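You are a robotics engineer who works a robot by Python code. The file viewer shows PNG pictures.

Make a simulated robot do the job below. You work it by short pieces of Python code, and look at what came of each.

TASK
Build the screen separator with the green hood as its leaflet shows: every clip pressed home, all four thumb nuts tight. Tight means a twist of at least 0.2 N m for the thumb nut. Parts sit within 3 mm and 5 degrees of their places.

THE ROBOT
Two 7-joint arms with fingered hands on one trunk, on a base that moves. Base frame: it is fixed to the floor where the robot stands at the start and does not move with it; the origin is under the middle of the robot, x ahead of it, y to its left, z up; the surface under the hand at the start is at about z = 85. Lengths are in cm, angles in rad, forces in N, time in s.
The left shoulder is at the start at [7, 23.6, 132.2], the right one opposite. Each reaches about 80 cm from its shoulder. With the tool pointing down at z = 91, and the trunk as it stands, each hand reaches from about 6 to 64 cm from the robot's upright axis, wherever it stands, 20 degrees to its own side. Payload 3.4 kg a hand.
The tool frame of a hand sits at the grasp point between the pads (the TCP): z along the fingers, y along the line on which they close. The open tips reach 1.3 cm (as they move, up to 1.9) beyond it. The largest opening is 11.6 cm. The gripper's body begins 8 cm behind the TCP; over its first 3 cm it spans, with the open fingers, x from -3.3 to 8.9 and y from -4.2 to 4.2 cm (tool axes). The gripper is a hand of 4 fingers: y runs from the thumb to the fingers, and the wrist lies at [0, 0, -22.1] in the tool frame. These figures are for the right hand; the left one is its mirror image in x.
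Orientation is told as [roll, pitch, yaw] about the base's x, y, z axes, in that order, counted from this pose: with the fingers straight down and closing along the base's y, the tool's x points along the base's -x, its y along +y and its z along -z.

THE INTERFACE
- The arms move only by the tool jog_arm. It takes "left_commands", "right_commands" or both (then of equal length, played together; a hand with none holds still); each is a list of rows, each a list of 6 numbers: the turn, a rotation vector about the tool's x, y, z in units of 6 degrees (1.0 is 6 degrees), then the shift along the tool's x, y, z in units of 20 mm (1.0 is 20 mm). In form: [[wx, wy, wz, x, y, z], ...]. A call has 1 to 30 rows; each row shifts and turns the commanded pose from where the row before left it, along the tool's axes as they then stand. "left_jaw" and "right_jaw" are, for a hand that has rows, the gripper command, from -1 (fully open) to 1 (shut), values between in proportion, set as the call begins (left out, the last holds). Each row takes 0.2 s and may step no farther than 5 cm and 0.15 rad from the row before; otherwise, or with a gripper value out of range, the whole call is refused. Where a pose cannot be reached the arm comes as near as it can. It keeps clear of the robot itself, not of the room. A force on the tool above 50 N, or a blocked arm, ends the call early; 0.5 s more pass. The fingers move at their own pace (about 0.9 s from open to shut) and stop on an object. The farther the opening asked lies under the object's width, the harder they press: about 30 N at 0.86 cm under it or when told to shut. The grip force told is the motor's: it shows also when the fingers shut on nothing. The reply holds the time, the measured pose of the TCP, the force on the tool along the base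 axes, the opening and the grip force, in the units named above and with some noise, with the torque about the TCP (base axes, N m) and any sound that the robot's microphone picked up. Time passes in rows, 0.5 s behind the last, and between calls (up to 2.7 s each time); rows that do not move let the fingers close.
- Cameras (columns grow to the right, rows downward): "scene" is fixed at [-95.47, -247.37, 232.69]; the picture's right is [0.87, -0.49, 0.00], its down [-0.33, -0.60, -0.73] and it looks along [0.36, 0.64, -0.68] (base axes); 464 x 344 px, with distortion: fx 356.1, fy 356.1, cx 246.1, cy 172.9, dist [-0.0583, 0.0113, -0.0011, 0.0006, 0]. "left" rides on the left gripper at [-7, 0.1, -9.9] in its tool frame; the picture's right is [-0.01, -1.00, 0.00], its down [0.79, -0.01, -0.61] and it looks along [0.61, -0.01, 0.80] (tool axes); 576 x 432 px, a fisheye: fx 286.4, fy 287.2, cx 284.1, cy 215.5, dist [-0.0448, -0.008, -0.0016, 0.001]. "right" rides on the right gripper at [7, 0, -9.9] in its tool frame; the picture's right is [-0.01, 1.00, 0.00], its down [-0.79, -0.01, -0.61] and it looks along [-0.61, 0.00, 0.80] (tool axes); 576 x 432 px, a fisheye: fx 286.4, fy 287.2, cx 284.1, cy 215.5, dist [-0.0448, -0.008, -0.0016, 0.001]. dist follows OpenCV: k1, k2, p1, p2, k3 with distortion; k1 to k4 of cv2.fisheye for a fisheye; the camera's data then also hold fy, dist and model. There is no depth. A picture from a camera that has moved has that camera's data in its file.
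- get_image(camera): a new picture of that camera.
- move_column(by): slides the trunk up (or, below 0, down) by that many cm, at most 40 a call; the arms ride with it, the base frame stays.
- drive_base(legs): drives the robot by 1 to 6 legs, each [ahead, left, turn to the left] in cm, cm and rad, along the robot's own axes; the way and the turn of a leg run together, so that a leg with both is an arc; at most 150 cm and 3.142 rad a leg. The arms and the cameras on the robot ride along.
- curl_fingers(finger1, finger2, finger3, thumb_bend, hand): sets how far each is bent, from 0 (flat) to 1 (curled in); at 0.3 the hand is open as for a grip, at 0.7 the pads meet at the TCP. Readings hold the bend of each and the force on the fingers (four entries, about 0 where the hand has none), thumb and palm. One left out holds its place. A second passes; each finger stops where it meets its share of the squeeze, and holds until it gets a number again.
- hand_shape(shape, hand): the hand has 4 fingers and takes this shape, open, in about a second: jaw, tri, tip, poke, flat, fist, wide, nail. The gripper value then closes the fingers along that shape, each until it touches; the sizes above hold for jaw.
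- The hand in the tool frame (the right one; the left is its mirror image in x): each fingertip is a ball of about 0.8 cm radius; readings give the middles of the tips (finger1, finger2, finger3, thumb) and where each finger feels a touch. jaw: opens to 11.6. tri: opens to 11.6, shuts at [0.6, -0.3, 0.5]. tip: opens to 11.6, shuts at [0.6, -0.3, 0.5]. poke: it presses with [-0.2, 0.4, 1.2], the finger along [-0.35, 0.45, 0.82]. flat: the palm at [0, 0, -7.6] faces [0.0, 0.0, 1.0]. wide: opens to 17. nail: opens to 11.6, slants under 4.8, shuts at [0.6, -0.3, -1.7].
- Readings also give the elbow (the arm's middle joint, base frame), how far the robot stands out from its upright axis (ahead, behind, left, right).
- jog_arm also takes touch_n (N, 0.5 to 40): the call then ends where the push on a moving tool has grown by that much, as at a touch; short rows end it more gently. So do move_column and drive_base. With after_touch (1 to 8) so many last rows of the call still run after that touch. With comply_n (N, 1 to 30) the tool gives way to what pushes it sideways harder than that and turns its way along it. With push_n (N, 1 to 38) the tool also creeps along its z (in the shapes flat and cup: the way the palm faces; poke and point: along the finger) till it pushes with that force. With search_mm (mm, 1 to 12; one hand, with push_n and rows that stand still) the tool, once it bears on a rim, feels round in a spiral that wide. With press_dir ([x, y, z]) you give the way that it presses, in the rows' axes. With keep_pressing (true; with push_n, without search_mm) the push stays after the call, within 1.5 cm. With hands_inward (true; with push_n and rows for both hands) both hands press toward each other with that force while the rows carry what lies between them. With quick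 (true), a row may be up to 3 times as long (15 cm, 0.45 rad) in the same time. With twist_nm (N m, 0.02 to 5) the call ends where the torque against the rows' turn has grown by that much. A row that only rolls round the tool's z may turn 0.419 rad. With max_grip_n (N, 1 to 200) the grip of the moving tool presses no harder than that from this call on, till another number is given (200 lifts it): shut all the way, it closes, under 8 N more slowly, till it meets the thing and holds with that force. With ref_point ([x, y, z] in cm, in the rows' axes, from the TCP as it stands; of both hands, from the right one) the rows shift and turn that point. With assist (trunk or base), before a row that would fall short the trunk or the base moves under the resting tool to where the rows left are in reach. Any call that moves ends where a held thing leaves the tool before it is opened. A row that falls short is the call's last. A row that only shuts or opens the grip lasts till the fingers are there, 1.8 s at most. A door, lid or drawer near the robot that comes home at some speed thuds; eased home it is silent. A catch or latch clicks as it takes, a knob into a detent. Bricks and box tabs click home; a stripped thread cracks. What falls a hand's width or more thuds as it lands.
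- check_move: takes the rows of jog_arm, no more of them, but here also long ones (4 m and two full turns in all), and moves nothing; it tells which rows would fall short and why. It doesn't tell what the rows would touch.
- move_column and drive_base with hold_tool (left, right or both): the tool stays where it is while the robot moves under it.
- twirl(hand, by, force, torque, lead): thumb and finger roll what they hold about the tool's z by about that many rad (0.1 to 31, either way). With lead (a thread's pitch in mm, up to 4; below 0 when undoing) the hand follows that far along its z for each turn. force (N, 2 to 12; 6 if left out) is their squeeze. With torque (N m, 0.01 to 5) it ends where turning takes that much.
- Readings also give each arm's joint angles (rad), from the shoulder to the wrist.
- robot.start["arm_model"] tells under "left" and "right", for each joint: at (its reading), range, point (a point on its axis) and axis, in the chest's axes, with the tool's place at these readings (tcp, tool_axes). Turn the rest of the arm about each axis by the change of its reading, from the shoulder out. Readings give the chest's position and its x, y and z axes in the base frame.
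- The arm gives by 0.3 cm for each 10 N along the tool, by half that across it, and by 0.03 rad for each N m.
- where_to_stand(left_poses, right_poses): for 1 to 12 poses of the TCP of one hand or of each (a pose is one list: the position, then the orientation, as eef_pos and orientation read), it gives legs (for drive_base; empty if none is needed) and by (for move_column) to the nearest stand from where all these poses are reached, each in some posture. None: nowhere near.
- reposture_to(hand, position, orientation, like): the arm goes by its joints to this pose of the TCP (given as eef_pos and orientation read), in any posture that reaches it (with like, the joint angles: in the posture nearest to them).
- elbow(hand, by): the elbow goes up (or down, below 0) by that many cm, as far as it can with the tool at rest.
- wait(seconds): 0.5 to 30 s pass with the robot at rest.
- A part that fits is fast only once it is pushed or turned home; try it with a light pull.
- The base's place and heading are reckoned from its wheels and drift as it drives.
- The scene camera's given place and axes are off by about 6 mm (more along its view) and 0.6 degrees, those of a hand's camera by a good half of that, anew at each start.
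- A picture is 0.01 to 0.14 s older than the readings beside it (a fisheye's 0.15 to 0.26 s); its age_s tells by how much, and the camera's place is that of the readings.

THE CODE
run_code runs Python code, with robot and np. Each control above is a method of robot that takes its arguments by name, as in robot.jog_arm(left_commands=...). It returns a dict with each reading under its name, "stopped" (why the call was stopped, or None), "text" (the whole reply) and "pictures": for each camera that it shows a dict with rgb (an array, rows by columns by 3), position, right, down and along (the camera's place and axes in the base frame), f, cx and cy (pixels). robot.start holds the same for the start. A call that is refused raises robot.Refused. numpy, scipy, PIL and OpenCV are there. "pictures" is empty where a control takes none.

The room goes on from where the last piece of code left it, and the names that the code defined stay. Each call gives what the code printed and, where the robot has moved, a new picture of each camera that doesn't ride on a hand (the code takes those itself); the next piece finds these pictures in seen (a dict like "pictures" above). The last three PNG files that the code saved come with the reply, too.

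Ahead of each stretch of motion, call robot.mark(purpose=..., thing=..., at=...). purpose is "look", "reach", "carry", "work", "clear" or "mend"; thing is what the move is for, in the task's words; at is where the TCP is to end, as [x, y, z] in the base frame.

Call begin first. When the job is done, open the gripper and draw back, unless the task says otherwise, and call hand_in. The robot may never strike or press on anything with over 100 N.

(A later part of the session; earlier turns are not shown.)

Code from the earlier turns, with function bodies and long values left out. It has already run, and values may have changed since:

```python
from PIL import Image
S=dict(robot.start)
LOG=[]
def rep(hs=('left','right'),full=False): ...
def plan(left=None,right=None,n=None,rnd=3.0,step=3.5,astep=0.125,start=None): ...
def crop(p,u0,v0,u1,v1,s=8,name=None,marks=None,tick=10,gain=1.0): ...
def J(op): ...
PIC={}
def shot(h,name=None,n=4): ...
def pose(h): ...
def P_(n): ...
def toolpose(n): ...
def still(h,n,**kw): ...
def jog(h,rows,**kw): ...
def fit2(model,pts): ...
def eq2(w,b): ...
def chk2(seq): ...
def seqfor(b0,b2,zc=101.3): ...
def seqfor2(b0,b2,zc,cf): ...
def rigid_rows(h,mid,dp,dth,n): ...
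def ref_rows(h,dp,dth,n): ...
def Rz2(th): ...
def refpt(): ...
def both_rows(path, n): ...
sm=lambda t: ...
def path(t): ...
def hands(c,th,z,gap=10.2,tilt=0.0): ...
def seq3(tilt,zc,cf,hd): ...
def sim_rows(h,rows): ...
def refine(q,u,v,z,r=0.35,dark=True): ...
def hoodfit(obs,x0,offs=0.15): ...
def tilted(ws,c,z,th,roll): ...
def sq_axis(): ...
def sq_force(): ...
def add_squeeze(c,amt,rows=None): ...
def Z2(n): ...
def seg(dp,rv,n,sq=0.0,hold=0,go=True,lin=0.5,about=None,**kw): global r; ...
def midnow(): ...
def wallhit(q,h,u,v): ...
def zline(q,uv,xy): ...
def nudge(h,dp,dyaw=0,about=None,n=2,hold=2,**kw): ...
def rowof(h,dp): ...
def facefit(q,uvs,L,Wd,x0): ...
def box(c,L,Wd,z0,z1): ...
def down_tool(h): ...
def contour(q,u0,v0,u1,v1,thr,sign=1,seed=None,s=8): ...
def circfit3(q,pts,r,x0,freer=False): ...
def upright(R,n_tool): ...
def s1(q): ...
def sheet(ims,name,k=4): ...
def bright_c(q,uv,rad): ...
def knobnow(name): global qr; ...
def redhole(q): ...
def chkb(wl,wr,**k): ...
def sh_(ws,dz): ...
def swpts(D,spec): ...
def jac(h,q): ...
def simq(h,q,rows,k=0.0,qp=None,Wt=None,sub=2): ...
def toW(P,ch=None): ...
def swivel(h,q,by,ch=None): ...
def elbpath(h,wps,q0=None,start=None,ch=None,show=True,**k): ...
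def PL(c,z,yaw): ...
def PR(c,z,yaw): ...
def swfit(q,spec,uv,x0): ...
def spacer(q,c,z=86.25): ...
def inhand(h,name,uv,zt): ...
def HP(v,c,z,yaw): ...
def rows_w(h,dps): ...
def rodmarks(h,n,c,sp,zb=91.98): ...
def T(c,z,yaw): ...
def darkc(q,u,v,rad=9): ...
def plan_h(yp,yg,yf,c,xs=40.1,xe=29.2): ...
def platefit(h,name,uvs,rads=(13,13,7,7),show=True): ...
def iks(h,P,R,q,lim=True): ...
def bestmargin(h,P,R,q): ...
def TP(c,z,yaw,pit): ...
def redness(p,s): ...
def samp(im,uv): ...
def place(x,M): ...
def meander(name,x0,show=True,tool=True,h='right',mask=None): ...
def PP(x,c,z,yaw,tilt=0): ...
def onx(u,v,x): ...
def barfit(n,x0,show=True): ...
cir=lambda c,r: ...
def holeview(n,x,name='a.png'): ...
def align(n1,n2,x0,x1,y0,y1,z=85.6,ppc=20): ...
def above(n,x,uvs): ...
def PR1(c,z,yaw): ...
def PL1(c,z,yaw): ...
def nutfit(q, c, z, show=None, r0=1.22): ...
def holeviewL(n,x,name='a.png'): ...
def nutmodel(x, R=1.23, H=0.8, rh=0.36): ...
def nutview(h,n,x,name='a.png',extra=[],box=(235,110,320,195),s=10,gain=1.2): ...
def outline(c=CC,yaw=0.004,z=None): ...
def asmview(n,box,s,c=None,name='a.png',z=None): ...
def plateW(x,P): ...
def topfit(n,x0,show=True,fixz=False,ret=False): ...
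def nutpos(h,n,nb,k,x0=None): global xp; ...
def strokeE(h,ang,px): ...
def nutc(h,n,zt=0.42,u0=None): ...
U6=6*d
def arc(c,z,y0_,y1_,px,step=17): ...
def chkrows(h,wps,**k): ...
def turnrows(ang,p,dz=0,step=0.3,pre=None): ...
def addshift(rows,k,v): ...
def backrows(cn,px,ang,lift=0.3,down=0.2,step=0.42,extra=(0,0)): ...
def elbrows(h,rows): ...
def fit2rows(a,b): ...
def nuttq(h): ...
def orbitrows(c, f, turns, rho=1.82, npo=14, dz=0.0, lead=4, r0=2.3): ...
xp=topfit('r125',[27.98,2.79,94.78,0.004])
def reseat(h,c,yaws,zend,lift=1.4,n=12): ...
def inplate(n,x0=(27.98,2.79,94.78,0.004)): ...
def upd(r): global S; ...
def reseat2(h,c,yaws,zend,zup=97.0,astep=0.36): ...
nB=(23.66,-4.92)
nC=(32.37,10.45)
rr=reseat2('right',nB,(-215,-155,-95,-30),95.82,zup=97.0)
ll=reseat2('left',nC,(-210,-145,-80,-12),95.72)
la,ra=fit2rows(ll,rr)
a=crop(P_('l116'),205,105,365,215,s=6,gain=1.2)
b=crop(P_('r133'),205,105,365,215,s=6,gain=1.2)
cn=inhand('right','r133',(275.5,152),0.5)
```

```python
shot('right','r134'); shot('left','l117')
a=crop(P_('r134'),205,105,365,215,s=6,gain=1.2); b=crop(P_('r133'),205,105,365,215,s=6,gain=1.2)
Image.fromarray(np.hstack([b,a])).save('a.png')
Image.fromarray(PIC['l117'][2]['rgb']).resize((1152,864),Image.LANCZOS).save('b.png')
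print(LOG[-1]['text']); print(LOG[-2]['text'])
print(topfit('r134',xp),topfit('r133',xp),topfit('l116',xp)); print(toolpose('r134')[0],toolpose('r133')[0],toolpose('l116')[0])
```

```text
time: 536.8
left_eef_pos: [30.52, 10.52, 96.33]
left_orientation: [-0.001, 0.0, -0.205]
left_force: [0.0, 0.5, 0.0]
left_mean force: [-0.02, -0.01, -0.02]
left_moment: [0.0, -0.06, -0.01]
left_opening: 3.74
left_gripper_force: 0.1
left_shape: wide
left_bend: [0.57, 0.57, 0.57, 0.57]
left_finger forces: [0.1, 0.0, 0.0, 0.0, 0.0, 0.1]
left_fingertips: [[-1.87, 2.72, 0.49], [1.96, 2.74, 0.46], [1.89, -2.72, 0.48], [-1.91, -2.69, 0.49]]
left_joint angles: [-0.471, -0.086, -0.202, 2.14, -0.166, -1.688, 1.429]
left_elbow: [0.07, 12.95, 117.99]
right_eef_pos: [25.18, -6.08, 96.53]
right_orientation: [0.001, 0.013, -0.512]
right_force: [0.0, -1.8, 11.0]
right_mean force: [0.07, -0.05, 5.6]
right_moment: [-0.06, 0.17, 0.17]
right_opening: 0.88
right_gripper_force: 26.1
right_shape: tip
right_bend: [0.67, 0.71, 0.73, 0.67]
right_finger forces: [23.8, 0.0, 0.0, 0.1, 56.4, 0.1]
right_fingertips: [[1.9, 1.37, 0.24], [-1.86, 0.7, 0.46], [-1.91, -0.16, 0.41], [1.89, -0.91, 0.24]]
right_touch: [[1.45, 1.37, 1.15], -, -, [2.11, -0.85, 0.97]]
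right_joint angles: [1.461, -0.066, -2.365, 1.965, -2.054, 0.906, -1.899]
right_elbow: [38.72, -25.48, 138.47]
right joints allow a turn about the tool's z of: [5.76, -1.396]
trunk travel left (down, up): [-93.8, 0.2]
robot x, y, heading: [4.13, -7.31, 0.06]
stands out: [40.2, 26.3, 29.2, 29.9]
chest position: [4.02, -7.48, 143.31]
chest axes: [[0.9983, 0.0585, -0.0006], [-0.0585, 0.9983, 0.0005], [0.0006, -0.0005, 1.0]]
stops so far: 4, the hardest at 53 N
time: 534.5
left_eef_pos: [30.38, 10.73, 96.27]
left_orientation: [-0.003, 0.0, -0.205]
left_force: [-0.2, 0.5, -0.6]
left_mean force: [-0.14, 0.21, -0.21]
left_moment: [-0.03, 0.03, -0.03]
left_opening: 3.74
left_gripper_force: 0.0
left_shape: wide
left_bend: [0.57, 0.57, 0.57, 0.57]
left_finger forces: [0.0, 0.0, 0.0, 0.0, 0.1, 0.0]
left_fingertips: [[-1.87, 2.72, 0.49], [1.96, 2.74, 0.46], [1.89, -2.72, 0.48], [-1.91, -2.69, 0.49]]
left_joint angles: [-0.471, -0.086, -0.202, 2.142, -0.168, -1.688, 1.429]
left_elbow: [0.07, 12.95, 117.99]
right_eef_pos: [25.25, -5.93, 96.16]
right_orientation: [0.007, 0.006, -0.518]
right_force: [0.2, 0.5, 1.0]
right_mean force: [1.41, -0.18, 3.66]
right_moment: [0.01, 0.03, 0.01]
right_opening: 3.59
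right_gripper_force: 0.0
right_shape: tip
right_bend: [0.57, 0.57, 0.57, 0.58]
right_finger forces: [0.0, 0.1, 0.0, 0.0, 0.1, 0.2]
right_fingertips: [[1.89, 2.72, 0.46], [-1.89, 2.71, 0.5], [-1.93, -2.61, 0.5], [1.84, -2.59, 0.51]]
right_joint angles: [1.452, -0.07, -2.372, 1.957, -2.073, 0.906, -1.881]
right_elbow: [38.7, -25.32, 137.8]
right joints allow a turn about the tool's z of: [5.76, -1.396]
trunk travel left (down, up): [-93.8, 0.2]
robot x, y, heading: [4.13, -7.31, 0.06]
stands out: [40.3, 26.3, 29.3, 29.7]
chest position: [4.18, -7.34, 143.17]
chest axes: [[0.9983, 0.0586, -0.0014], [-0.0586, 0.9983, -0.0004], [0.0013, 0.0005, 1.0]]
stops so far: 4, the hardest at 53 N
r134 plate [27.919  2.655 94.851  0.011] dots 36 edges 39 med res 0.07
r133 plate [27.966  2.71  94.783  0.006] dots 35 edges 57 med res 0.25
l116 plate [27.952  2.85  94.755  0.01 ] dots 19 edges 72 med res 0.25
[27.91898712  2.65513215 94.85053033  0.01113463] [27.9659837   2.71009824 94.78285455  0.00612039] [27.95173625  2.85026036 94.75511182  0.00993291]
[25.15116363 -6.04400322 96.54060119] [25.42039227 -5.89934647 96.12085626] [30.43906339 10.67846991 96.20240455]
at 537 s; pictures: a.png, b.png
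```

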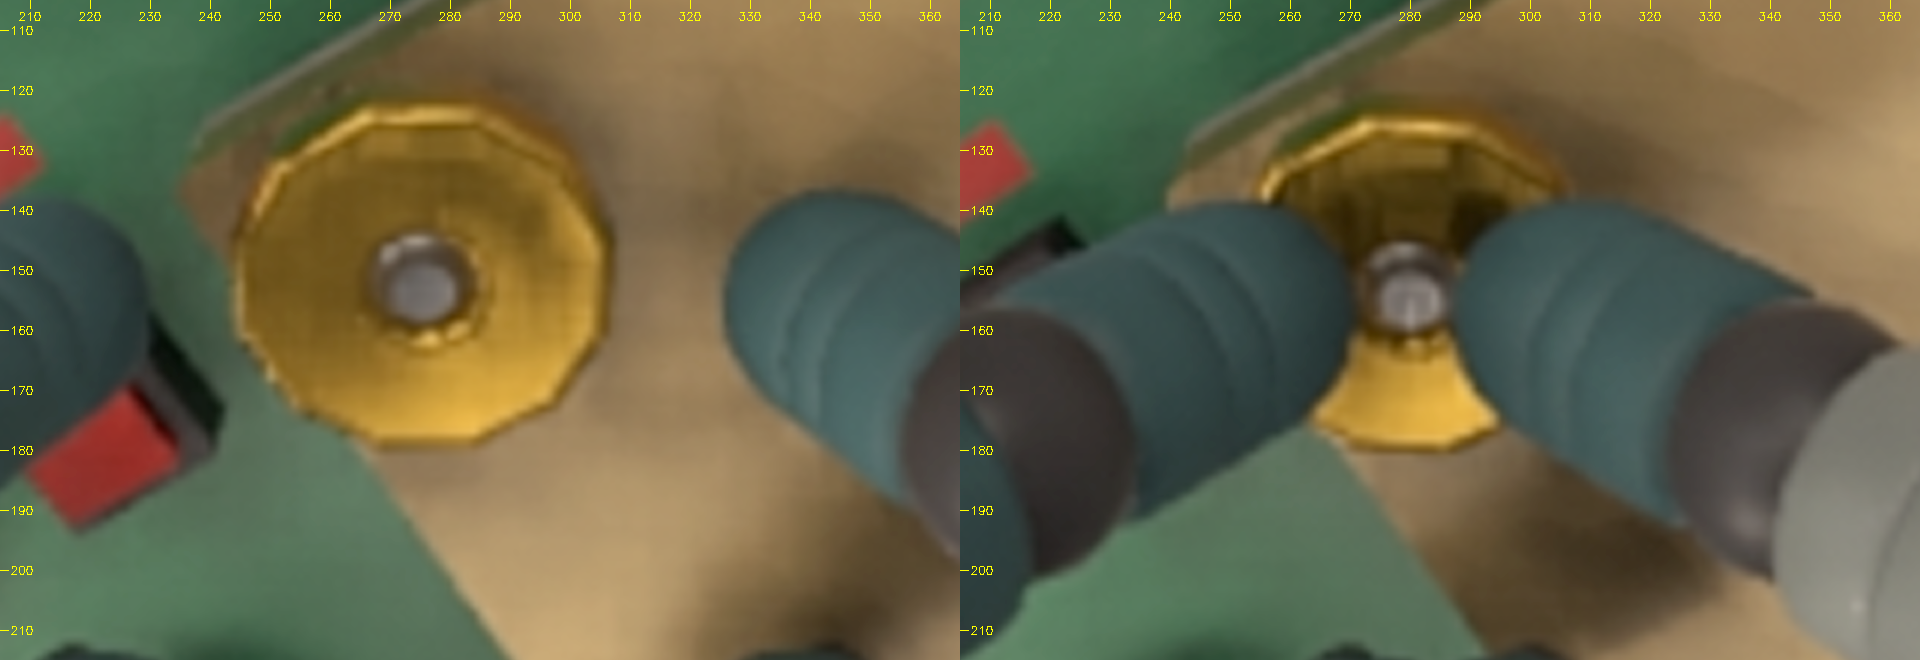

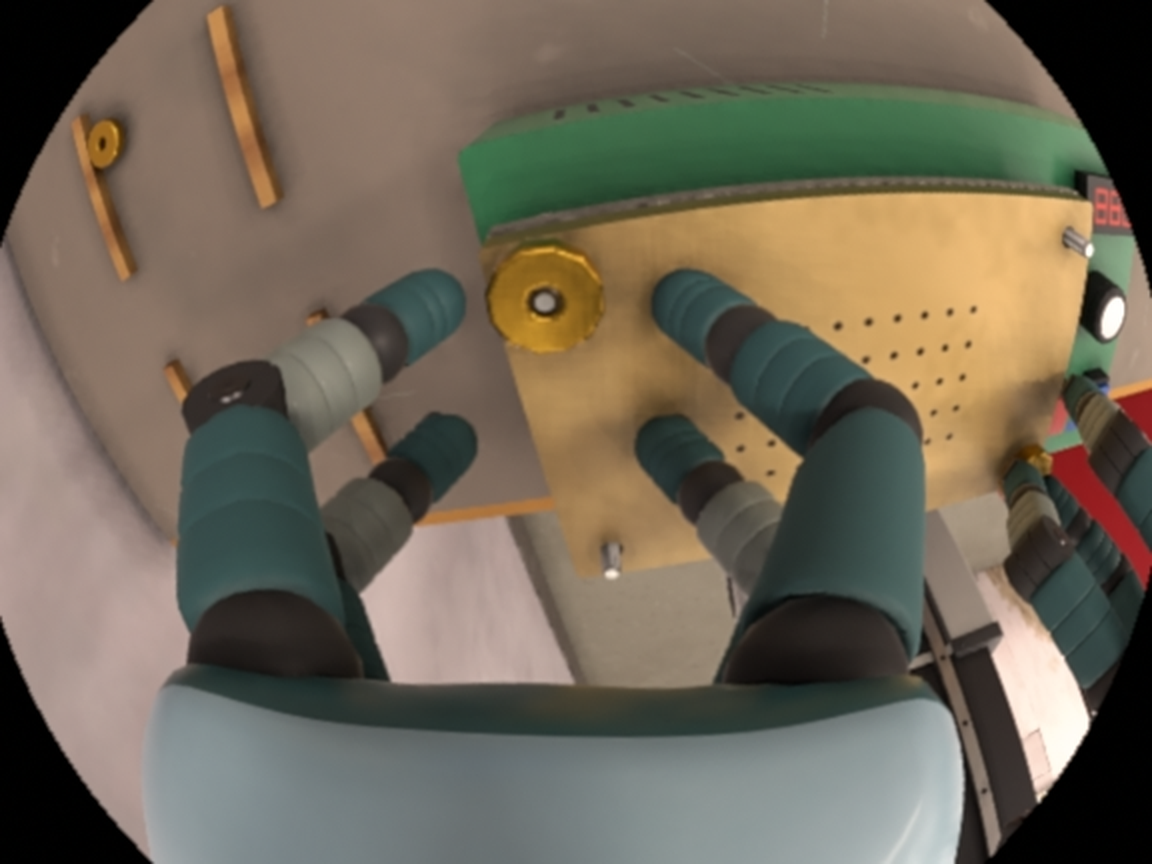

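```python
from collections import Counter
print(Counter((L.get('left_shape'),L.get('right_shape')) for L in LOG))
for L in LOG:
    for h in ('right','left'):
        t=L.get(h+'_touch')
        if L.get(h+'_shape')=='nail' or (t and any(a is not None and a[2]>0.95 for a in t)):
            print(L['time'],h,L[h+'_shape'],'op',L[h+'_opening'],'z',L[h+'_eef_pos'][2],'ori',L[h+'_orientation'],'Fz',L[h+'_force'][2],L[h+'_finger forces'][:5],t,L.get(h+'_fingertips'))
print([k for k in robot.start.keys()])
print(robot.start['text'][:3000])
```

```text
Counter({('fingers', 'wide'): 50, ('wide', 'tip'): 41, ('tip', 'wide'): 39, ('fingers', 'fingers'): 38, ('tip', 'jaw'): 36, ('fingers', 'jaw'): 23, ('tip', 'fingers'): 12, ('jaw', 'jaw'): 5, ('wide', 'wide'): 1})
139.4 right wide op 4.01 z 92.37 ori [0.028, -0.002, 0.002] Fz 13.3 [3.0, 0.0, 10.9, 0.1, 4.0] [[1.93, 2.41, 1.45], None, [-1.75, -3.08, 1.33], [1.83, -3.32, 1.18]] [[1.85, 2.39, 0.46], [-1.92, 1.23, 0.33], [-1.95, -3.15, 0.57], [1.8, -3.28, 0.49]]
232.7 right wide op 0.01 z 94.29 ori [-0.007, 0.142, 1.584] Fz 18.6 [0.0, 19.5, 22.3, 0.0, 0.0] [None, [-1.77, 1.14, 1.22], [-2.06, -1.07, 1.21], None] [[1.87, 0.54, 0.56], [-1.93, 1.01, 0.39], [-1.88, -1.04, 0.37], [1.8, -0.4, 0.43]]
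233.7 right wide op 0.01 z 95.3 ori [0.002, 0.134, 1.584] Fz -3.1 [0.0, 12.4, 13.0, 0.0, 0.0] [None, [-1.74, 1.17, 1.21], [-1.93, -0.94, 1.28], None] [[1.87, 0.54, 0.56], [-1.93, 1.01, 0.39], [-1.9, -0.89, 0.43], [1.8, -0.4, 0.43]]
292.1 right fingers op 3.85 z 93.45 ori [0.003, 0.001, 1.581] Fz 4.3 [0.0, 9.9, 9.4, 0.0, 1.4] [None, [-1.91, 1.22, 0.32], [-1.92, -1.05, 0.39], [2.29, -2.94, 1.35]] [[1.87, 2.71, 0.45], [-1.92, 1.85, 0.45], [-1.97, -1.73, 0.42], [1.86, -2.55, 0.46]]
294.3 right fingers op 3.86 z 93.6 ori [0.005, 0.001, 1.581] Fz 3.2 [0.0, 9.9, 9.1, 0.1, 0.4] [None, [-1.87, 1.29, 0.38], [-1.84, -1.14, 0.38], [2.28, -2.92, 1.4]] [[1.87, 2.71, 0.45], [-1.92, 1.85, 0.45], [-1.97, -1.73, 0.42], [1.8, -2.68, 0.46]]
319.1 right fingers op 2.95 z 93.51 ori [0.001, 0.001, -3.14] Fz 4.7 [0.5, 10.4, 9.8, 0.1, 1.0] [[1.71, 2.45, 1.37], [-1.89, 0.85, 0.4], [-1.83, -0.83, 0.39], [1.75, -2.35, 1.4]] [[1.96, 2.14, 0.46], [-1.91, 1.43, 0.36], [-1.92, -1.41, 0.41], [1.89, -2.29, 0.54]]
355.2 right wide op 12.01 z 86.07 ori [-0.006, -0.003, 3.142] Fz 2.3 [1.3, 0.7, 0.5, 0.1, 0.4] [[1.9, 6.93, 0.97], [-1.89, 6.78, 0.98], [-1.92, -6.83, 1.11], [1.86, -6.81, 1.05]] [[1.88, 6.84, 0.27], [-1.9, 6.79, 0.33], [-1.85, -6.77, 0.37], [1.97, -6.78, 0.41]]
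356.7 right wide op 12.21 z 85.76 ori [-0.004, -0.002, 3.14] Fz 12.2 [2.9, 3.8, 2.3, 0.0, 3.4] [[1.86, 6.89, 0.92], [-1.91, 6.86, 0.89], [-1.96, -6.93, 0.99], [1.94, -6.8, 1.03]] [[1.88, 6.84, 0.27], [-1.91, 6.88, 0.27], [-1.9, -6.88, 0.22], [1.87, -6.72, 0.24]]
365.5 right wide op 10.38 z 86.32 ori [-0.001, 0.001, -3.051] Fz 4.5 [2.5, 4.4, 3.1, 0.0, 3.6] [[1.88, 5.96, 0.96], [-1.93, 5.72, 0.71], [-1.88, -5.51, 0.77], [1.94, -5.5, 0.71]] [[1.89, 6.39, 0.52], [-1.91, 6.25, 0.47], [-1.97, -6.1, 0.41], [1.89, -5.96, 0.37]]
383.6 right wide op 10.87 z 86.19 ori [-0.004, 0.002, 3.1] Fz 4.8 [4.5, 4.5, 3.6, 0.0, 4.7] [[1.87, 5.59, 0.75], [-1.95, 5.63, 0.75], [-1.97, -5.88, 0.96], [1.83, -5.59, 0.75]] [[1.86, 6.12, 0.47], [-1.81, 6.07, 0.52], [-1.9, -6.18, 0.6], [1.84, -6.09, 0.51]]
385.6 right wide op 10.71 z 86.46 ori [0.007, 0.003, 3.141] Fz 8.4 [3.8, 3.5, 1.4, 0.1, 4.4] [[1.91, 5.71, 1.0], [-1.91, 5.67, 0.99], [-2.0, -5.46, 0.89], [1.86, -5.46, 0.96]] [[1.93, 5.9, 0.52], [-1.87, 5.97, 0.51], [-1.96, -6.17, 0.64], [1.85, -5.93, 0.43]]
420.3 right tip op 3.75 z 86.38 ori [-0.005, 0.003, -2.917] Fz 3.4 [2.0, 2.2, 0.2, 0.0, 0.0] [[1.82, 2.94, 1.36], [-1.88, 2.79, 1.42], None, None] [[1.94, 2.58, 0.44], [-1.97, 2.66, 0.5], [-1.89, -2.6, 0.51], [1.93, -2.67, 0.42]]
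421.5 right tip op 3.78 z 86.37 ori [-0.003, 0.005, -2.917] Fz 6.7 [2.4, 1.4, 1.8, 0.0, 0.0] [[1.68, 2.87, 1.44], [-1.97, 2.85, 1.2], [-2.04, -2.93, 1.36], None] [[1.94, 2.58, 0.44], [-1.84, 2.61, 0.41], [-1.89, -2.6, 0.51], [1.93, -2.67, 0.42]]
423.2 right tip op 3.74 z 86.39 ori [-0.002, 0.0, -2.915] Fz 7.0 [3.6, 2.4, 0.0, 0.1, 0.0] [[1.78, 2.84, 1.43], [-1.9, 2.9, 1.42], None, None] [[1.97, 2.75, 0.52], [-1.86, 2.6, 0.52], [-1.94, -2.65, 0.48], [1.93, -2.67, 0.42]]
448.2 left wide op 3.55 z 86.4 ori [0.006, -0.004, -0.786] Fz 2.3 [0.5, 0.4, 0.2, 0.0, 0.8] [[-1.64, 2.87, 1.41], [2.19, 2.79, 1.42], None, [-1.38, -2.87, 1.43]] [[-1.9, 2.64, 0.54], [1.91, 2.62, 0.45], [1.86, -2.55, 0.5], [-1.84, -2.58, 0.56]]
449.6 left wide op 1.48 z 86.38 ori [0.005, -0.004, -0.788] Fz 3.0 [0.4, 3.7, 0.1, 0.1, 0.5] [[-1.82, 1.08, 0.59], [1.85, 0.62, 1.3], None, [-1.98, -1.31, 0.42]] [[-1.94, 1.8, 0.52], [1.93, 0.6, 0.56], [1.98, -0.79, 0.58], [-1.91, -1.94, 0.33]]
470.6 right tip op 3.7 z 96.33 ori [0.006, 0.001, 0.042] Fz 0.5 [0.9, 0.0, 0.1, 0.1, 0.0] [[1.86, 2.99, 1.44], None, None, None] [[1.94, 2.77, 0.48], [-1.87, 2.67, 0.49], [-1.88, -2.69, 0.51], [1.93, -2.6, 0.6]]
483.1 left wide op 0.06 z 97.63 ori [-0.001, -0.008, -0.171] Fz 6.3 [3.5, 0.0, 0.0, 0.0, 2.3] [[-1.67, 0.86, 1.36], None, None, [-1.62, -1.06, 1.4]] [[-1.91, 0.83, 0.44], [1.9, 0.57, 0.48], [1.92, -0.59, 0.46], [-1.89, -1.03, 0.36]]
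503.4 right tip op 3.54 z 96.19 ori [-0.003, 0.001, 2.7] Fz 0.1 [0.1, 0.0, 0.1, 0.1, 0.3] [None, None, None, [2.34, -2.95, 1.44]] [[1.91, 2.6, 0.5], [-1.84, 2.53, 0.44], [-1.87, -2.58, 0.52], [1.75, -2.62, 0.5]]
515.2 right tip op 3.83 z 96.22 ori [0.0, 0.004, 0.003] Fz -1.2 [0.1, 0.4, 0.1, 0.1, 0.0] [None, [-2.18, 2.9, 1.45], None, None] [[1.92, 2.72, 0.45], [-1.91, 2.65, 0.34], [-1.83, -2.68, 0.56], [1.89, -2.59, 0.35]]
536.8 right tip op 0.88 z 96.53 ori [0.001, 0.013, -0.512] Fz 11.0 [23.8, 0.0, 0.0, 0.1, 56.4] [[1.45, 1.37, 1.15], None, None, [2.11, -0.85, 0.97]] [[1.9, 1.37, 0.24], [-1.86, 0.7, 0.46], [-1.91, -0.16, 0.41], [1.89, -0.91, 0.24]]
['stopped', 'text', 'time', 'left_eef_pos', 'left_orientation', 'left_force', 'left_moment', 'left_opening', 'left_gripper_force', 'left_shape', 'left_bend', 'left_finger forces', 'left_fingertips', 'left_joint angles', 'left_elbow', 'right_eef_pos', 'right_orientation', 'right_force', 'right_moment', 'right_opening', 'right_gripper_force', 'right_shape', 'right_bend', 'right_finger forces', 'right_fingertips', 'right_joint angles', 'right_elbow', 'trunk travel left (down, up)', 'robot x, y, heading', 'stands out', 'chest position', 'chest axes', 'pictures', 'arm_model']
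time: 0.0
left_eef_pos: [51.34, 24.57, 105.84]
left_orientation: [0.0, 0.001, 0.0]
left_force: [0.0, -0.5, 0.2]
left_moment: [0.0, -0.07, -0.02]
left_opening: 11.59
left_gripper_force: 0.1
left_shape: jaw
left_bend: [0.3, 0.3, 0.3, 0.3]
left_finger forces: [0.1, 0.1, 0.0, 0.0, 0.0, 0.0]
left_fingertips: [[-1.93, 6.67, 0.49], [1.83, 6.61, 0.47], [1.86, -6.54, 0.49], [-1.85, -6.58, 0.47]]
left_joint angles: [0.78, 0.56, -0.543, 1.607, 0.862, -2.012, 2.1]
left_elbow: [25.61, 36.8, 116.91]
right_eef_pos: [36.5, -18.64, 113.68]
right_orientation: [-0.001, 0.0, 0.001]
right_force: [0.4, 0.4, -0.2]
right_moment: [0.02, 0.0, 0.0]
right_opening: 11.61
right_gripper_force: 0.0
right_shape: jaw
right_bend: [0.3, 0.3, 0.3, 0.3]
right_finger forces: [0.0, 0.1, 0.1, 0.0, 0.0, 0.1]
right_fingertips: [[1.95, 6.59, 0.46], [-1.9, 6.55, 0.51], [-1.95, -6.67, 0.43], [1.87, -6.57, 0.54]]
right_joint angles: [-0.6, 2.353, 0.667, 2.258, 2.025, -1.122, -0.51]
right_elbow: [20.06, -41.77, 147.88]
trunk travel left (down, up): [-82.8, 11.2]
robot x, y, heading: [-0.05, 0.28, 0.003]
stands out: [60.9, 26.3, 44.5, 49.2]
chest position: [0.33, -0.1, 132.13]
chest axes: [[1.0, 0.0, -0.0026], [0.0, 1.0, 0.0], [0.0026, 0.0, 1.0]]
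at 537 s; pictures: none, as the robot has not moved
```

```python
robot.mark(purpose="mend",thing="grip on thumb nut on rod B",at=[25.3,-5.9,97.3])
jog('right',[[0,0,0,-0.05,0.04,-0.2],[0,0,0,0,0,-0.2]],right_jaw=J(4.5))
upd(robot.hand_shape(shape='nail',hand='right')); print(S['right_fingertips'],S['right_opening'],S['right_bend'],S['right_eef_pos'])
still('right',4,right_jaw=J(3.4),max_grip_n=12); rep(('right',)); print(S['right_fingertips'],S['right_bend'])
shot('right','r135'); shot('left','l118')
Image.fromarray(PIC['r135'][2]['rgb']).resize((1152,864),Image.LANCZOS).save('a.png')
Image.fromarray(crop(P_('l118'),480,160,576,290,s=8,gain=1.4)).save('b.png')
```

```text
[[1.85, 6.47, 0.52], [-1.85, 6.39, 0.45], [-1.8, -6.43, 0.57], [1.88, -6.64, 0.37]] 11.49 [0.31, 0.31, 0.31, 0.31] [25.37, -5.76, 96.95]
t 541.1 stopped: None base [4.13, -7.31, 0.06] chest z 143.23 out [40.4, 26.3, 29.3, 29.7]
right [25.37, -5.76, 96.94] [0.007, 0.005, -0.519] F [-0.6, -0.2, 0.8] M [0.02, 0.01, -0.01] open 3.38 grip 0.1 
   q [1.471, -0.065, -2.356, 1.976, -2.058, 0.916, -1.883] elb [39.07, -24.99, 138.58] ff [0.0, 0.0, 0.0, 0.0, 0.0, 0.1]
  > right joints allow a turn about the tool's z of: [5.76, -1.222]
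  > stops so far: 4, the hardest at 53 N
[[1.89, 2.46, -1.74], [-1.85, 2.45, -1.74], [-1.89, -2.49, -1.81], [1.86, -2.55, -1.69]] [0.62, 0.62, 0.62, 0.48]
at 541 s; pictures: scene, a.png, b.png
```

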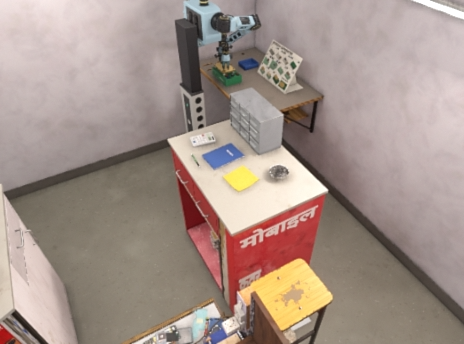

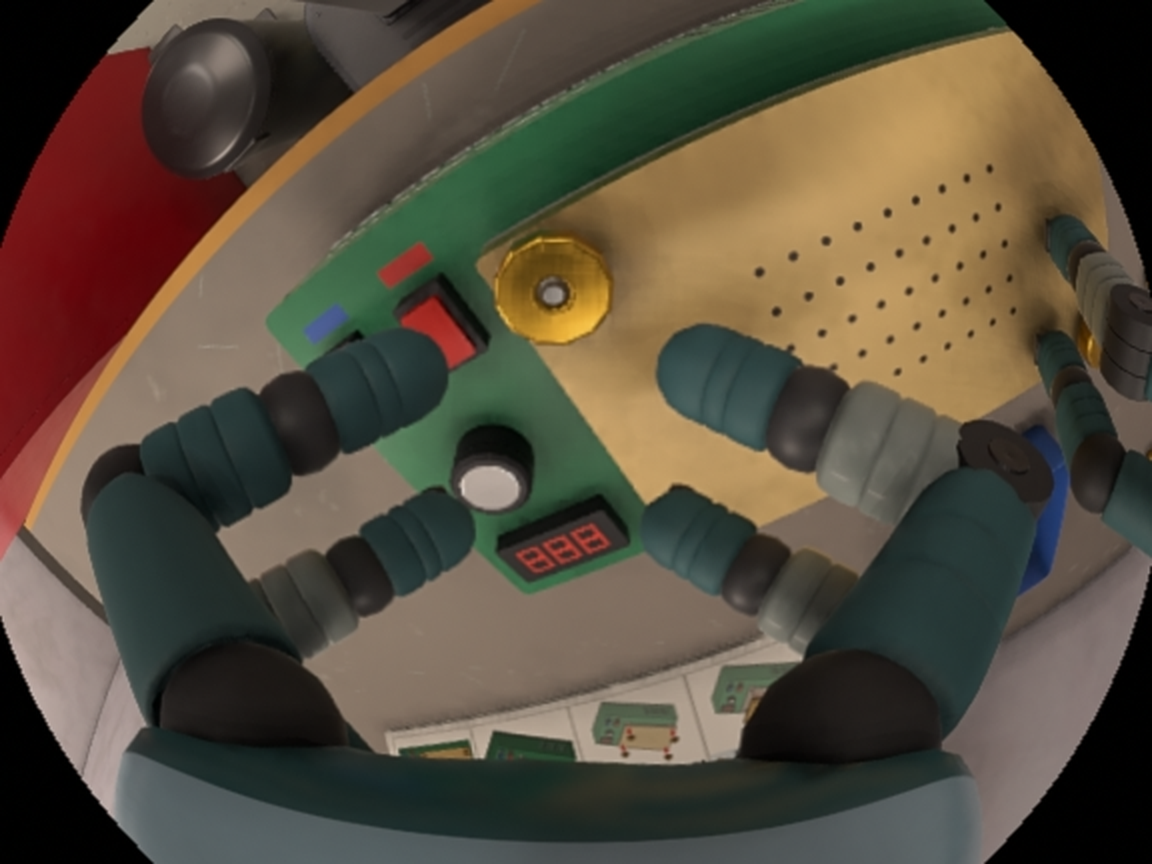

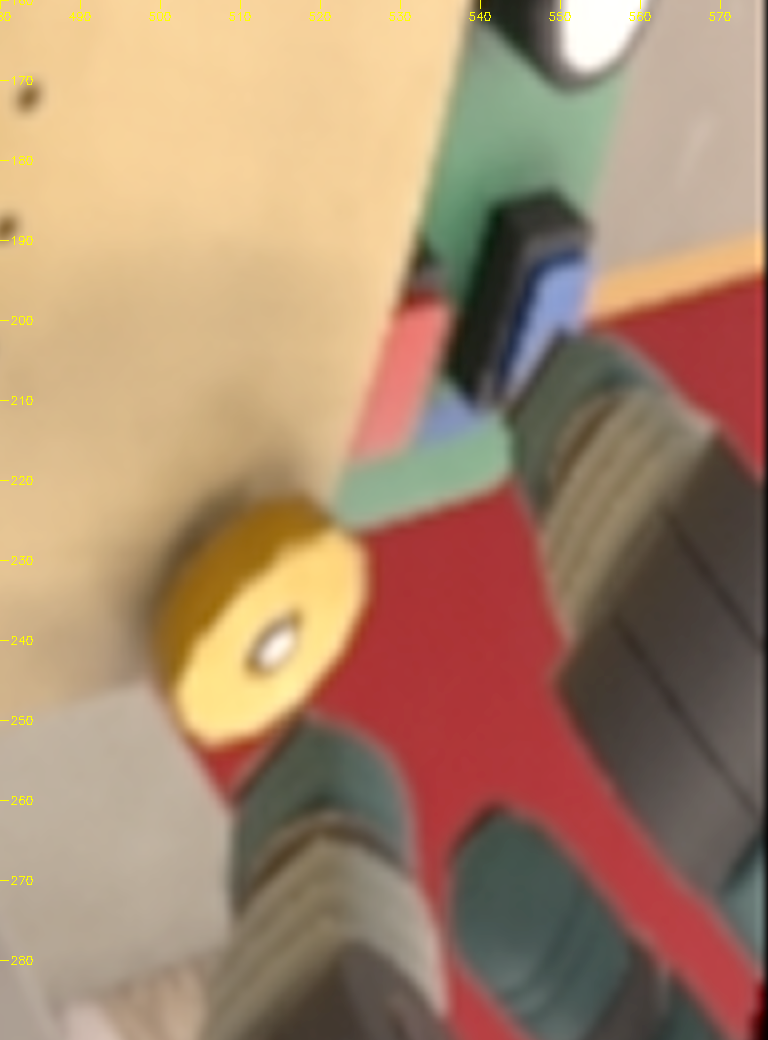

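```python
cn=inhand('right','r135',(276.5,146.5),1.2); print(cn)
robot.mark(purpose="reach",thing="thumb nut on rod B",at=[25.3,-5.9,94.0])
rows=[[0,0,0,(cn[0]-1.88)/2,(cn[1]+0.02)/2,0.35]]+[[0,0,0,0,0,0.25]]*3+[[0,0,0,0,0,0.1]]*5+[[0.]*6]*2
jog('right',rows,touch_n=3.5); rep(('right',)); print(S['right_fingertips'],S['right_bend'])
shot('right','r136'); shot('left','l119')
Image.fromarray(crop(P_('r136'),170,110,400,260,s=6,gain=1.2)).save('a.png')
Image.fromarray(crop(P_('l119'),480,160,576,290,s=8,gain=1.4)).save('b.png')
```

```text
[ 1.91952662 -0.03665253  1.2       ]
t 543.5 stopped: None base [4.13, -7.31, 0.06] chest z 143.3 out [40.0, 26.3, 29.4, 30.0]
right [25.29, -5.82, 93.94] [0.009, 0.003, -0.519] F [0.1, -0.1, 1.0] M [0.02, -0.01, -0.01] open 3.3 grip 0.1 
   q [1.309, -0.007, -2.335, 1.88, -2.154, 0.974, -1.957] elb [38.1, -26.92, 134.25] ff [0.0, 0.0, 0.1, 0.0, 0.1, 0.0]
  > right joints allow a turn about the tool's z of: [5.76, -1.222]
  > stops so far: 4, the hardest at 53 N
[[1.89, 2.46, -1.74], [-1.85, 2.45, -1.74], [-1.89, -2.49, -1.81], [1.86, -2.55, -1.69]] [0.62, 0.62, 0.62, 0.48]
at 544 s; pictures: scene, a.png, b.png
```

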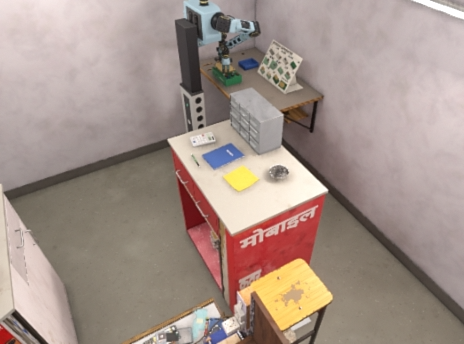

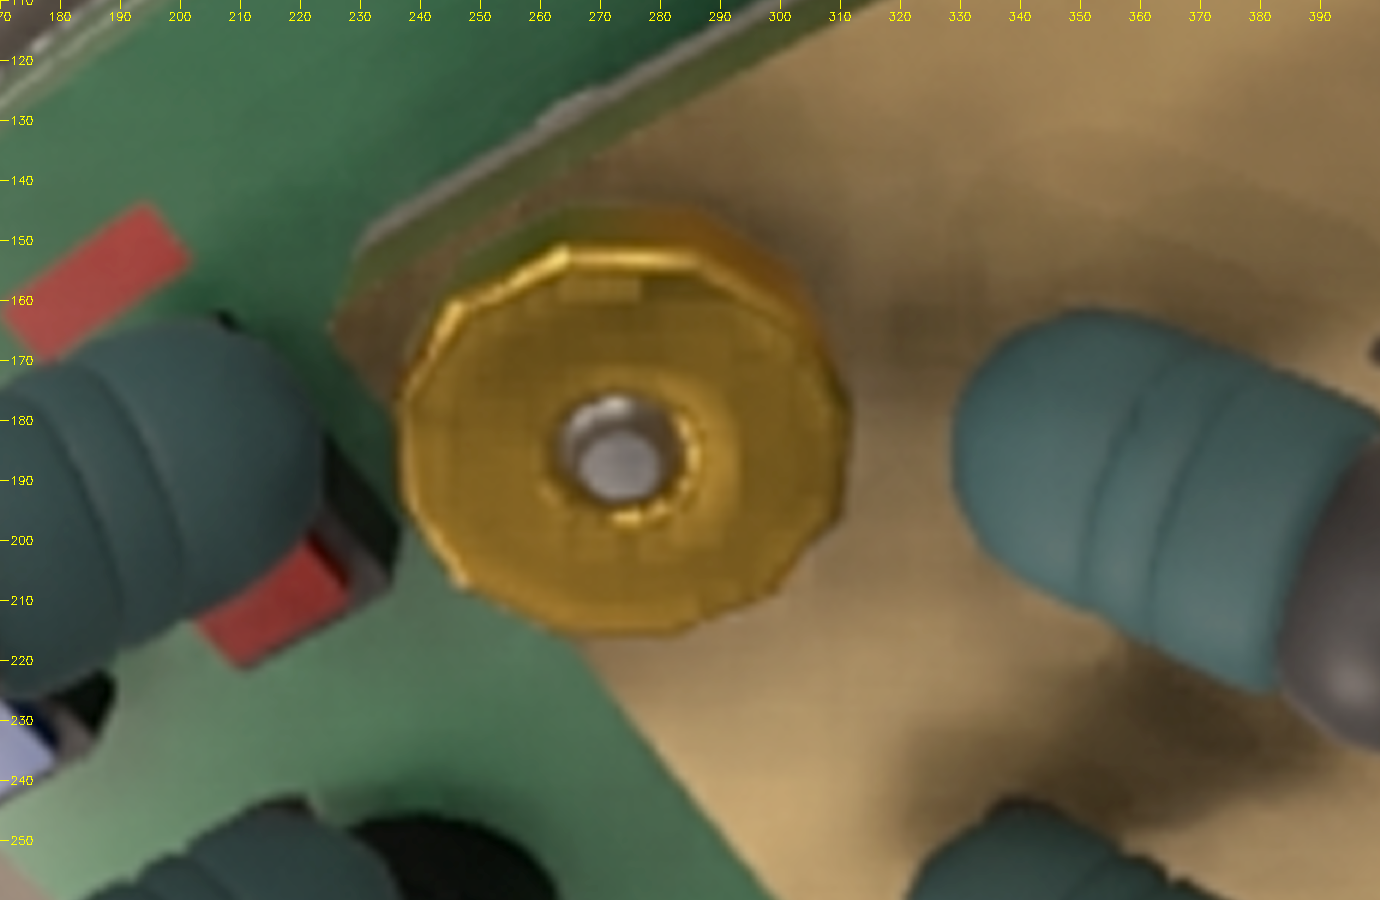

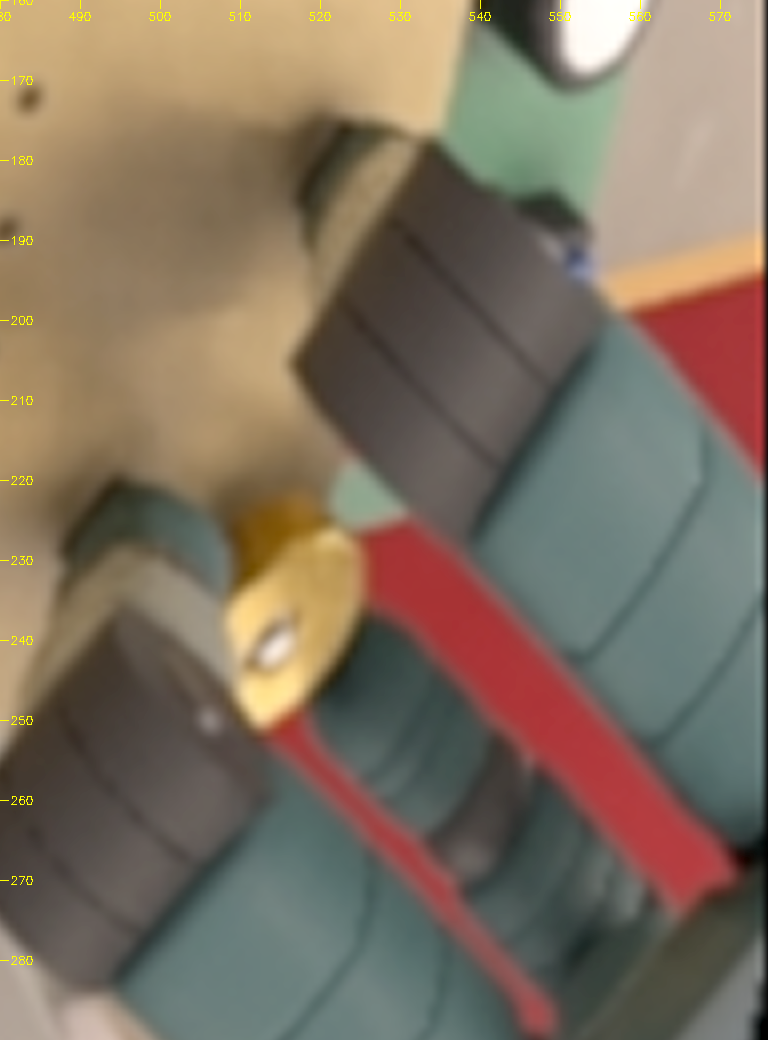

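```python
jog('right',[[0,0,0,0,-0.02,0.05]]+[[0,0,0,0,0,0.05]]*3+[[0.]*6]*2,touch_n=4); rep(('right',)); print(S['right_fingertips'],S['right_mean force'])
shot('right','r137'); print(topfit('r137',xp),toolpose('r137')[0])
```

```text
t 544.9 stopped: None base [4.14, -7.31, 0.06] chest z 143.26 out [40.0, 26.3, 29.5, 29.9]
right [25.29, -5.62, 93.86] [0.018, 0.005, -0.52] F [2.2, 3.5, 7.0] M [-0.12, -0.02, -0.01] open 3.28 grip 0.0 
   q [1.306, -0.007, -2.339, 1.88, -2.168, 0.97, -1.948] elb [37.76, -26.68, 134.0] ff [0.0, 0.0, 0.0, 0.0, 0.1, 0.0]
  > right joints allow a turn about the tool's z of: [5.76, -1.222]
  > stops so far: 4, the hardest at 53 N
[[1.95, 2.37, -1.81], [-1.91, 2.38, -1.8], [-1.89, -2.49, -1.81], [1.86, -2.55, -1.69]] [3.3, 3.05, 11.47]
r137 plate [27.843  2.774 94.857  0.006] dots 32 edges 46 med res 0.26
[27.84336121  2.7740259  94.85714267  0.00628604] [25.23421081 -5.62082785 93.87368117]
at 545 s; pictures: scene
```

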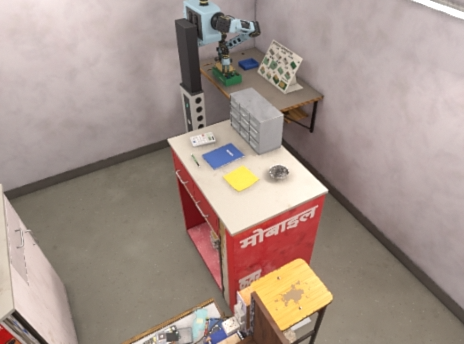

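```python
robot.mark(purpose="work",thing="thumb nut on rod B",at=[22.0,-5.9,94.0])
jog('right',[[0,0,0,0,0,-0.1]]+[[0.]*6]*5,right_jaw=1,max_grip_n=20); rep(('right',)); print(S['right_fingertips'],S['right_mean force'],nuttq('right'))
shot('right','r138'); print(topfit('r138',xp),toolpose('r138')[0])
Image.fromarray(crop(P_('r138'),170,110,400,300,s=5,gain=1.2)).save('a.png')
```

```text
t 546.7 stopped: None base [4.13, -7.31, 0.06] chest z 143.2 out [39.9, 26.3, 29.2, 30.1]
right [25.18, -6.06, 93.87] [0.005, 0.005, -0.519] F [0.4, 0.3, 1.4] M [-0.08, -0.02, -0.02] open 1.49 grip 18.6 
   q [1.307, -0.005, -2.339, 1.878, -2.152, 0.97, -1.958] elb [38.18, -26.99, 134.33] ff [0.0, 0.0, 0.0, 0.0, 0.1, 0.1]
  > right joints allow a turn about the tool's z of: [5.76, -1.222]
  > stops so far: 4, the hardest at 53 N
[[1.87, 1.98, -1.83], [-1.91, 0.61, -1.71], [-1.87, -0.59, -1.68], [1.91, -1.97, -1.81]] [0.54, 1.05, 6.86] -0.011
r138 plate [28.061  2.847 94.689  0.008] dots 32 edges 23 med res 0.06
[28.06106253  2.8472202  94.68880614  0.0084098 ] [25.2435049  -5.97987802 93.78902248]
at 547 s; pictures: scene, a.png
```

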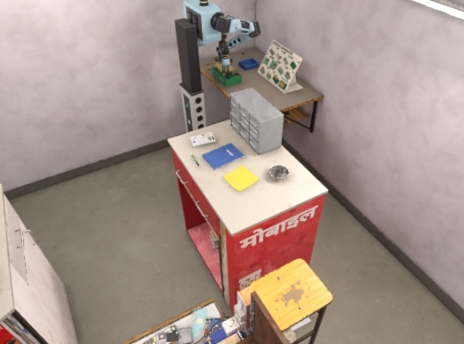

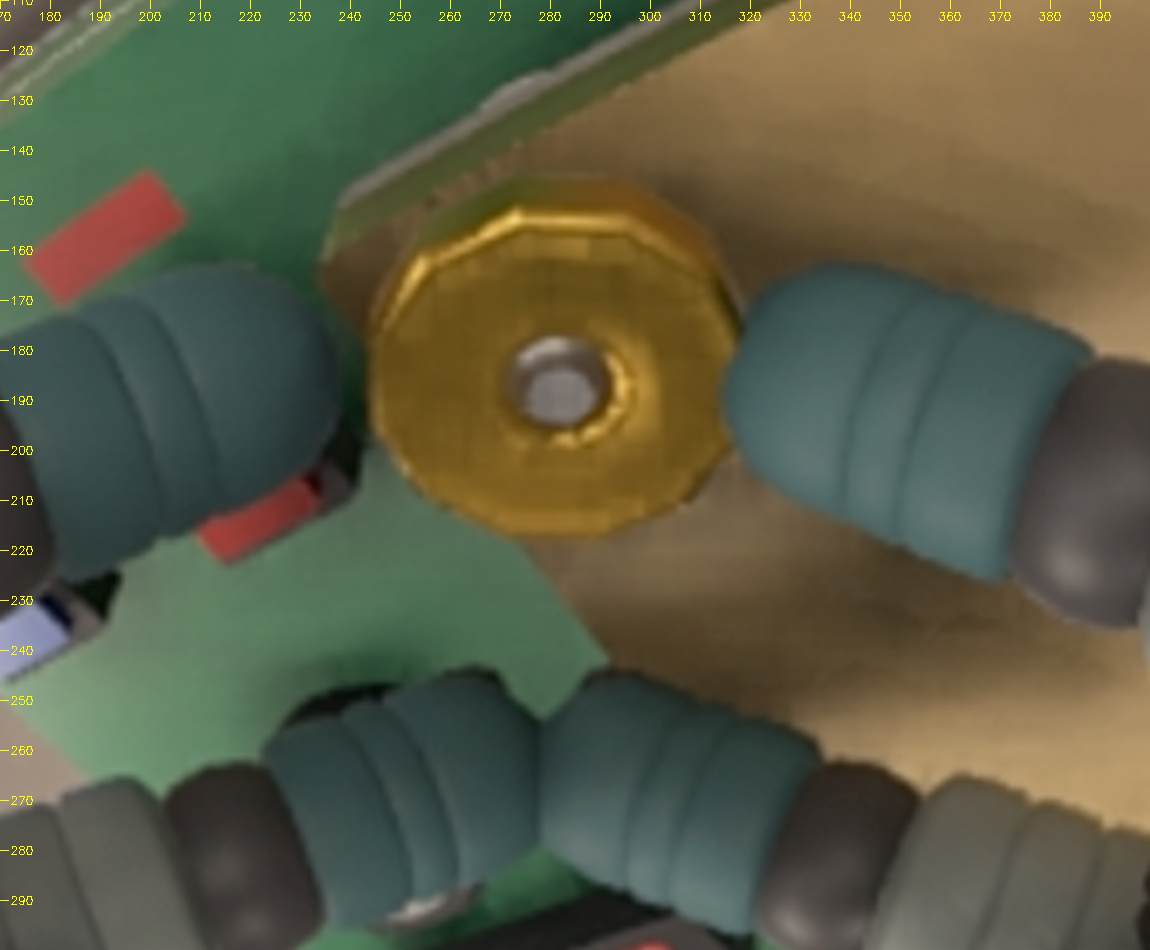

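```python
robot.mark(purpose="mend",thing="grip on thumb nut on rod B",at=[25.3,-5.9,94.1])
jog('right',[[0.]*6,[0,0,0,0,0.05,-0.14],[0.]*6],right_jaw=J(3.0)); rep(('right',))
robot.mark(purpose="work",thing="thumb nut on rod B",at=[22.0,-5.9,94.1])
jog('right',[[0.]*6]*6,right_jaw=1,max_grip_n=20); rep(('right',)); print(S['right_fingertips'],S['right_mean force'],nuttq('right'))
shot('right','r139'); print(topfit('r139',xp),toolpose('r139')[0])
Image.fromarray(crop(P_('r139'),170,110,400,300,s=5,gain=1.2)).save('a.png')
```

```text
t 548.3 stopped: None base [4.13, -7.31, 0.06] chest z 143.27 out [40.0, 26.3, 29.3, 30.0]
right [25.32, -5.77, 93.99] [0.005, 0.005, -0.517] F [1.4, 0.5, 3.4] M [0.08, -0.03, -0.04] open 3.03 grip 0.1 
   q [1.309, -0.009, -2.335, 1.878, -2.149, 0.972, -1.96] elb [38.18, -26.99, 134.33] ff [0.3, 0.3, 0.0, 0.1, 0.1, 0.0]
  > right_touch: [[1.9, 2.2, -0.85], -, -, -]
  > right joints allow a turn about the tool's z of: [5.76, -1.222]
  > stops so far: 4, the hardest at 53 N
t 550.5 stopped: None base [4.13, -7.31, 0.06] chest z 143.27 out [40.0, 26.3, 29.4, 30.0]
right [25.27, -5.84, 93.79] [0.003, 0.004, -0.52] F [0.8, 0.8, -0.1] M [-0.03, -0.03, 0.0] open 1.07 grip 19.7 
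   q [1.306, -0.01, -2.337, 1.874, -2.147, 0.972, -1.962] elb [38.07, -26.7, 134.18] ff [16.7, 0.1, 0.0, 0.0, 16.0, 0.0]
  > right_touch: [[1.97, 1.12, -1.94], -, -, [1.92, -1.23, -1.85]]
  > right joints allow a turn about the tool's z of: [5.76, -1.222]
  > stops so far: 4, the hardest at 53 N
[[1.95, 1.4, -1.94], [-1.96, 0.45, -1.95], [-1.93, -0.32, -1.89], [1.94, -1.57, -1.88]] [0.52, 0.72, 1.87] 0.02
r139 plate [27.958  2.789 94.72   0.007] dots 33 edges 25 med res 0.1
[27.95774564  2.78908713 94.71987295  0.00741532] [25.23310372 -5.82924596 93.78458046]
at 551 s; pictures: scene, a.png
```

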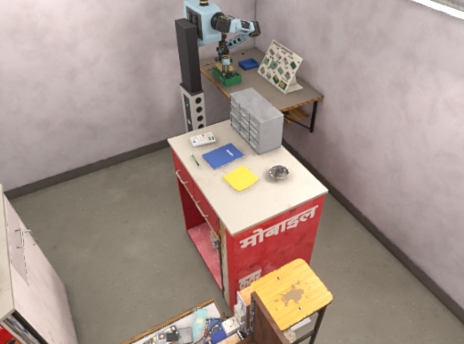

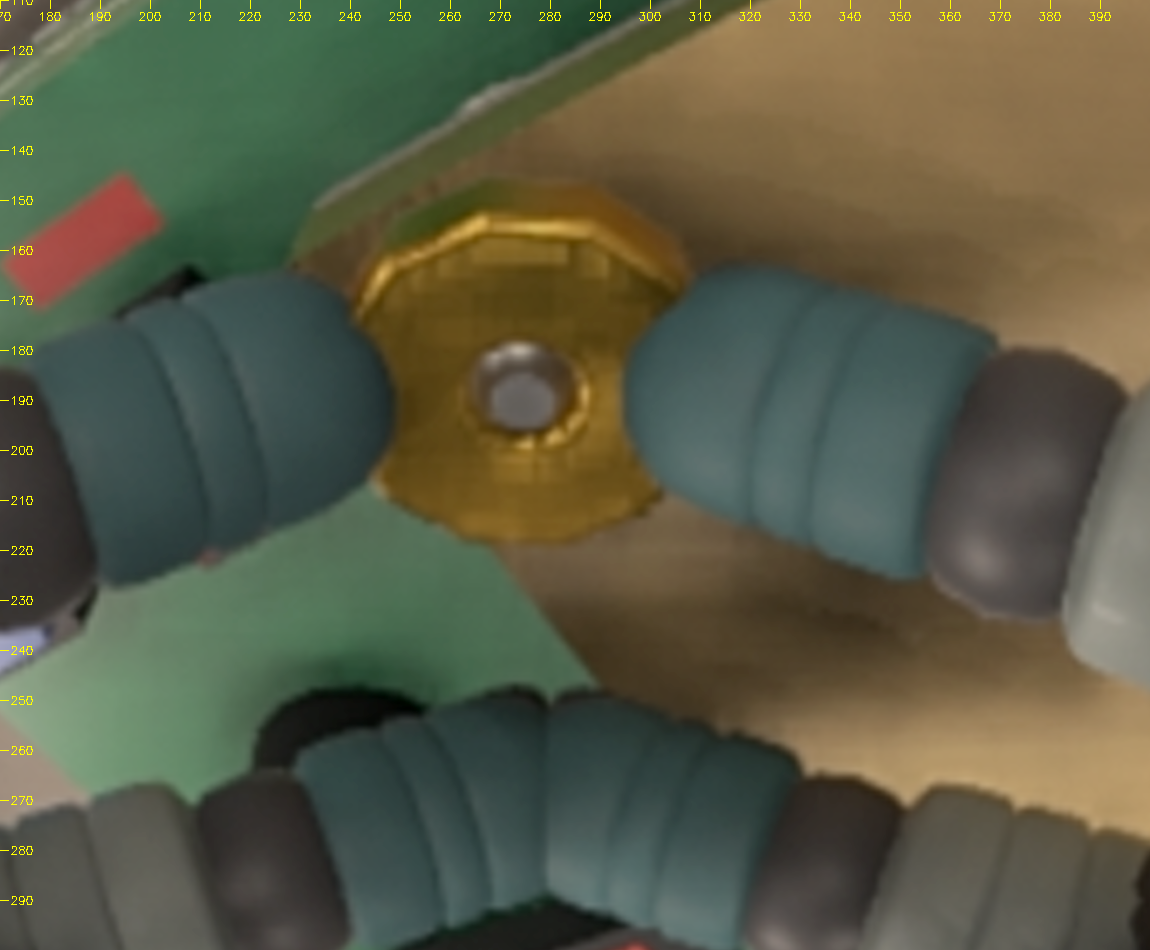

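```python
cn=inhand('right','r139',(274,188),-1.9); print(cn)
rows=[[0,0,0.13/U6,0,0,0]]*14+[[0.]*6]*3
jog('right',rows,ref_point=[float(cn[0]),float(cn[1]),-1.9],twist_nm=0.22); rep(('right',)); print(S['right_fingertips'],S.get('right_mean force'),nuttq('right'))
shot('right','r140'); print(topfit('r140',xp),toolpose('r140')[0])
Image.fromarray(crop(P_('r140'),170,110,400,300,s=5,gain=1.2)).save('a.png')
```

```text
[ 1.88444563 -0.04030344 -1.9       ]
t 553.2 stopped: stopped in row 6 (right hand): the torque grew by the amount asked; the commanded pose is now the measured one base [4.13, -7.31, 0.06] chest z 143.28 out [39.3, 26.3, 29.4, 31.1]
right [24.47, -6.68, 93.83] [-0.002, 0.005, -1.172] F [0.8, 2.2, 1.0] M [-0.04, 0.04, 0.03] open 0.96 grip 20.3 
   q [1.187, 0.106, -2.248, 1.909, -2.241, 1.094, -1.374] elb [37.27, -29.75, 131.3] ff [15.6, 0.0, 0.0, 0.0, 14.8, 0.0]
  > right_touch: [[1.87, 1.09, -1.95], -, -, [1.86, -1.14, -1.82]]
  > right joints allow a turn about the tool's z of: [5.061, -1.92]
  > stops so far: 4, the hardest at 53 N
  > stopped in row 6 (right hand): the torque grew by the amount asked; the commanded pose is now the measured one
[[1.91, 1.32, -1.87], [-1.96, 0.45, -1.95], [-1.93, -0.32, -1.89], [1.85, -1.55, -1.93]] [0.52, 0.72, 1.87] 0.059
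r140 plate [27.816  2.928 94.744  0.037] dots 27 edges 20 med res 0.09
[27.8161758   2.92785618 94.74356623  0.03676486] [24.42320139 -6.60611812 93.86339795]
at 553 s; pictures: scene, a.png
```

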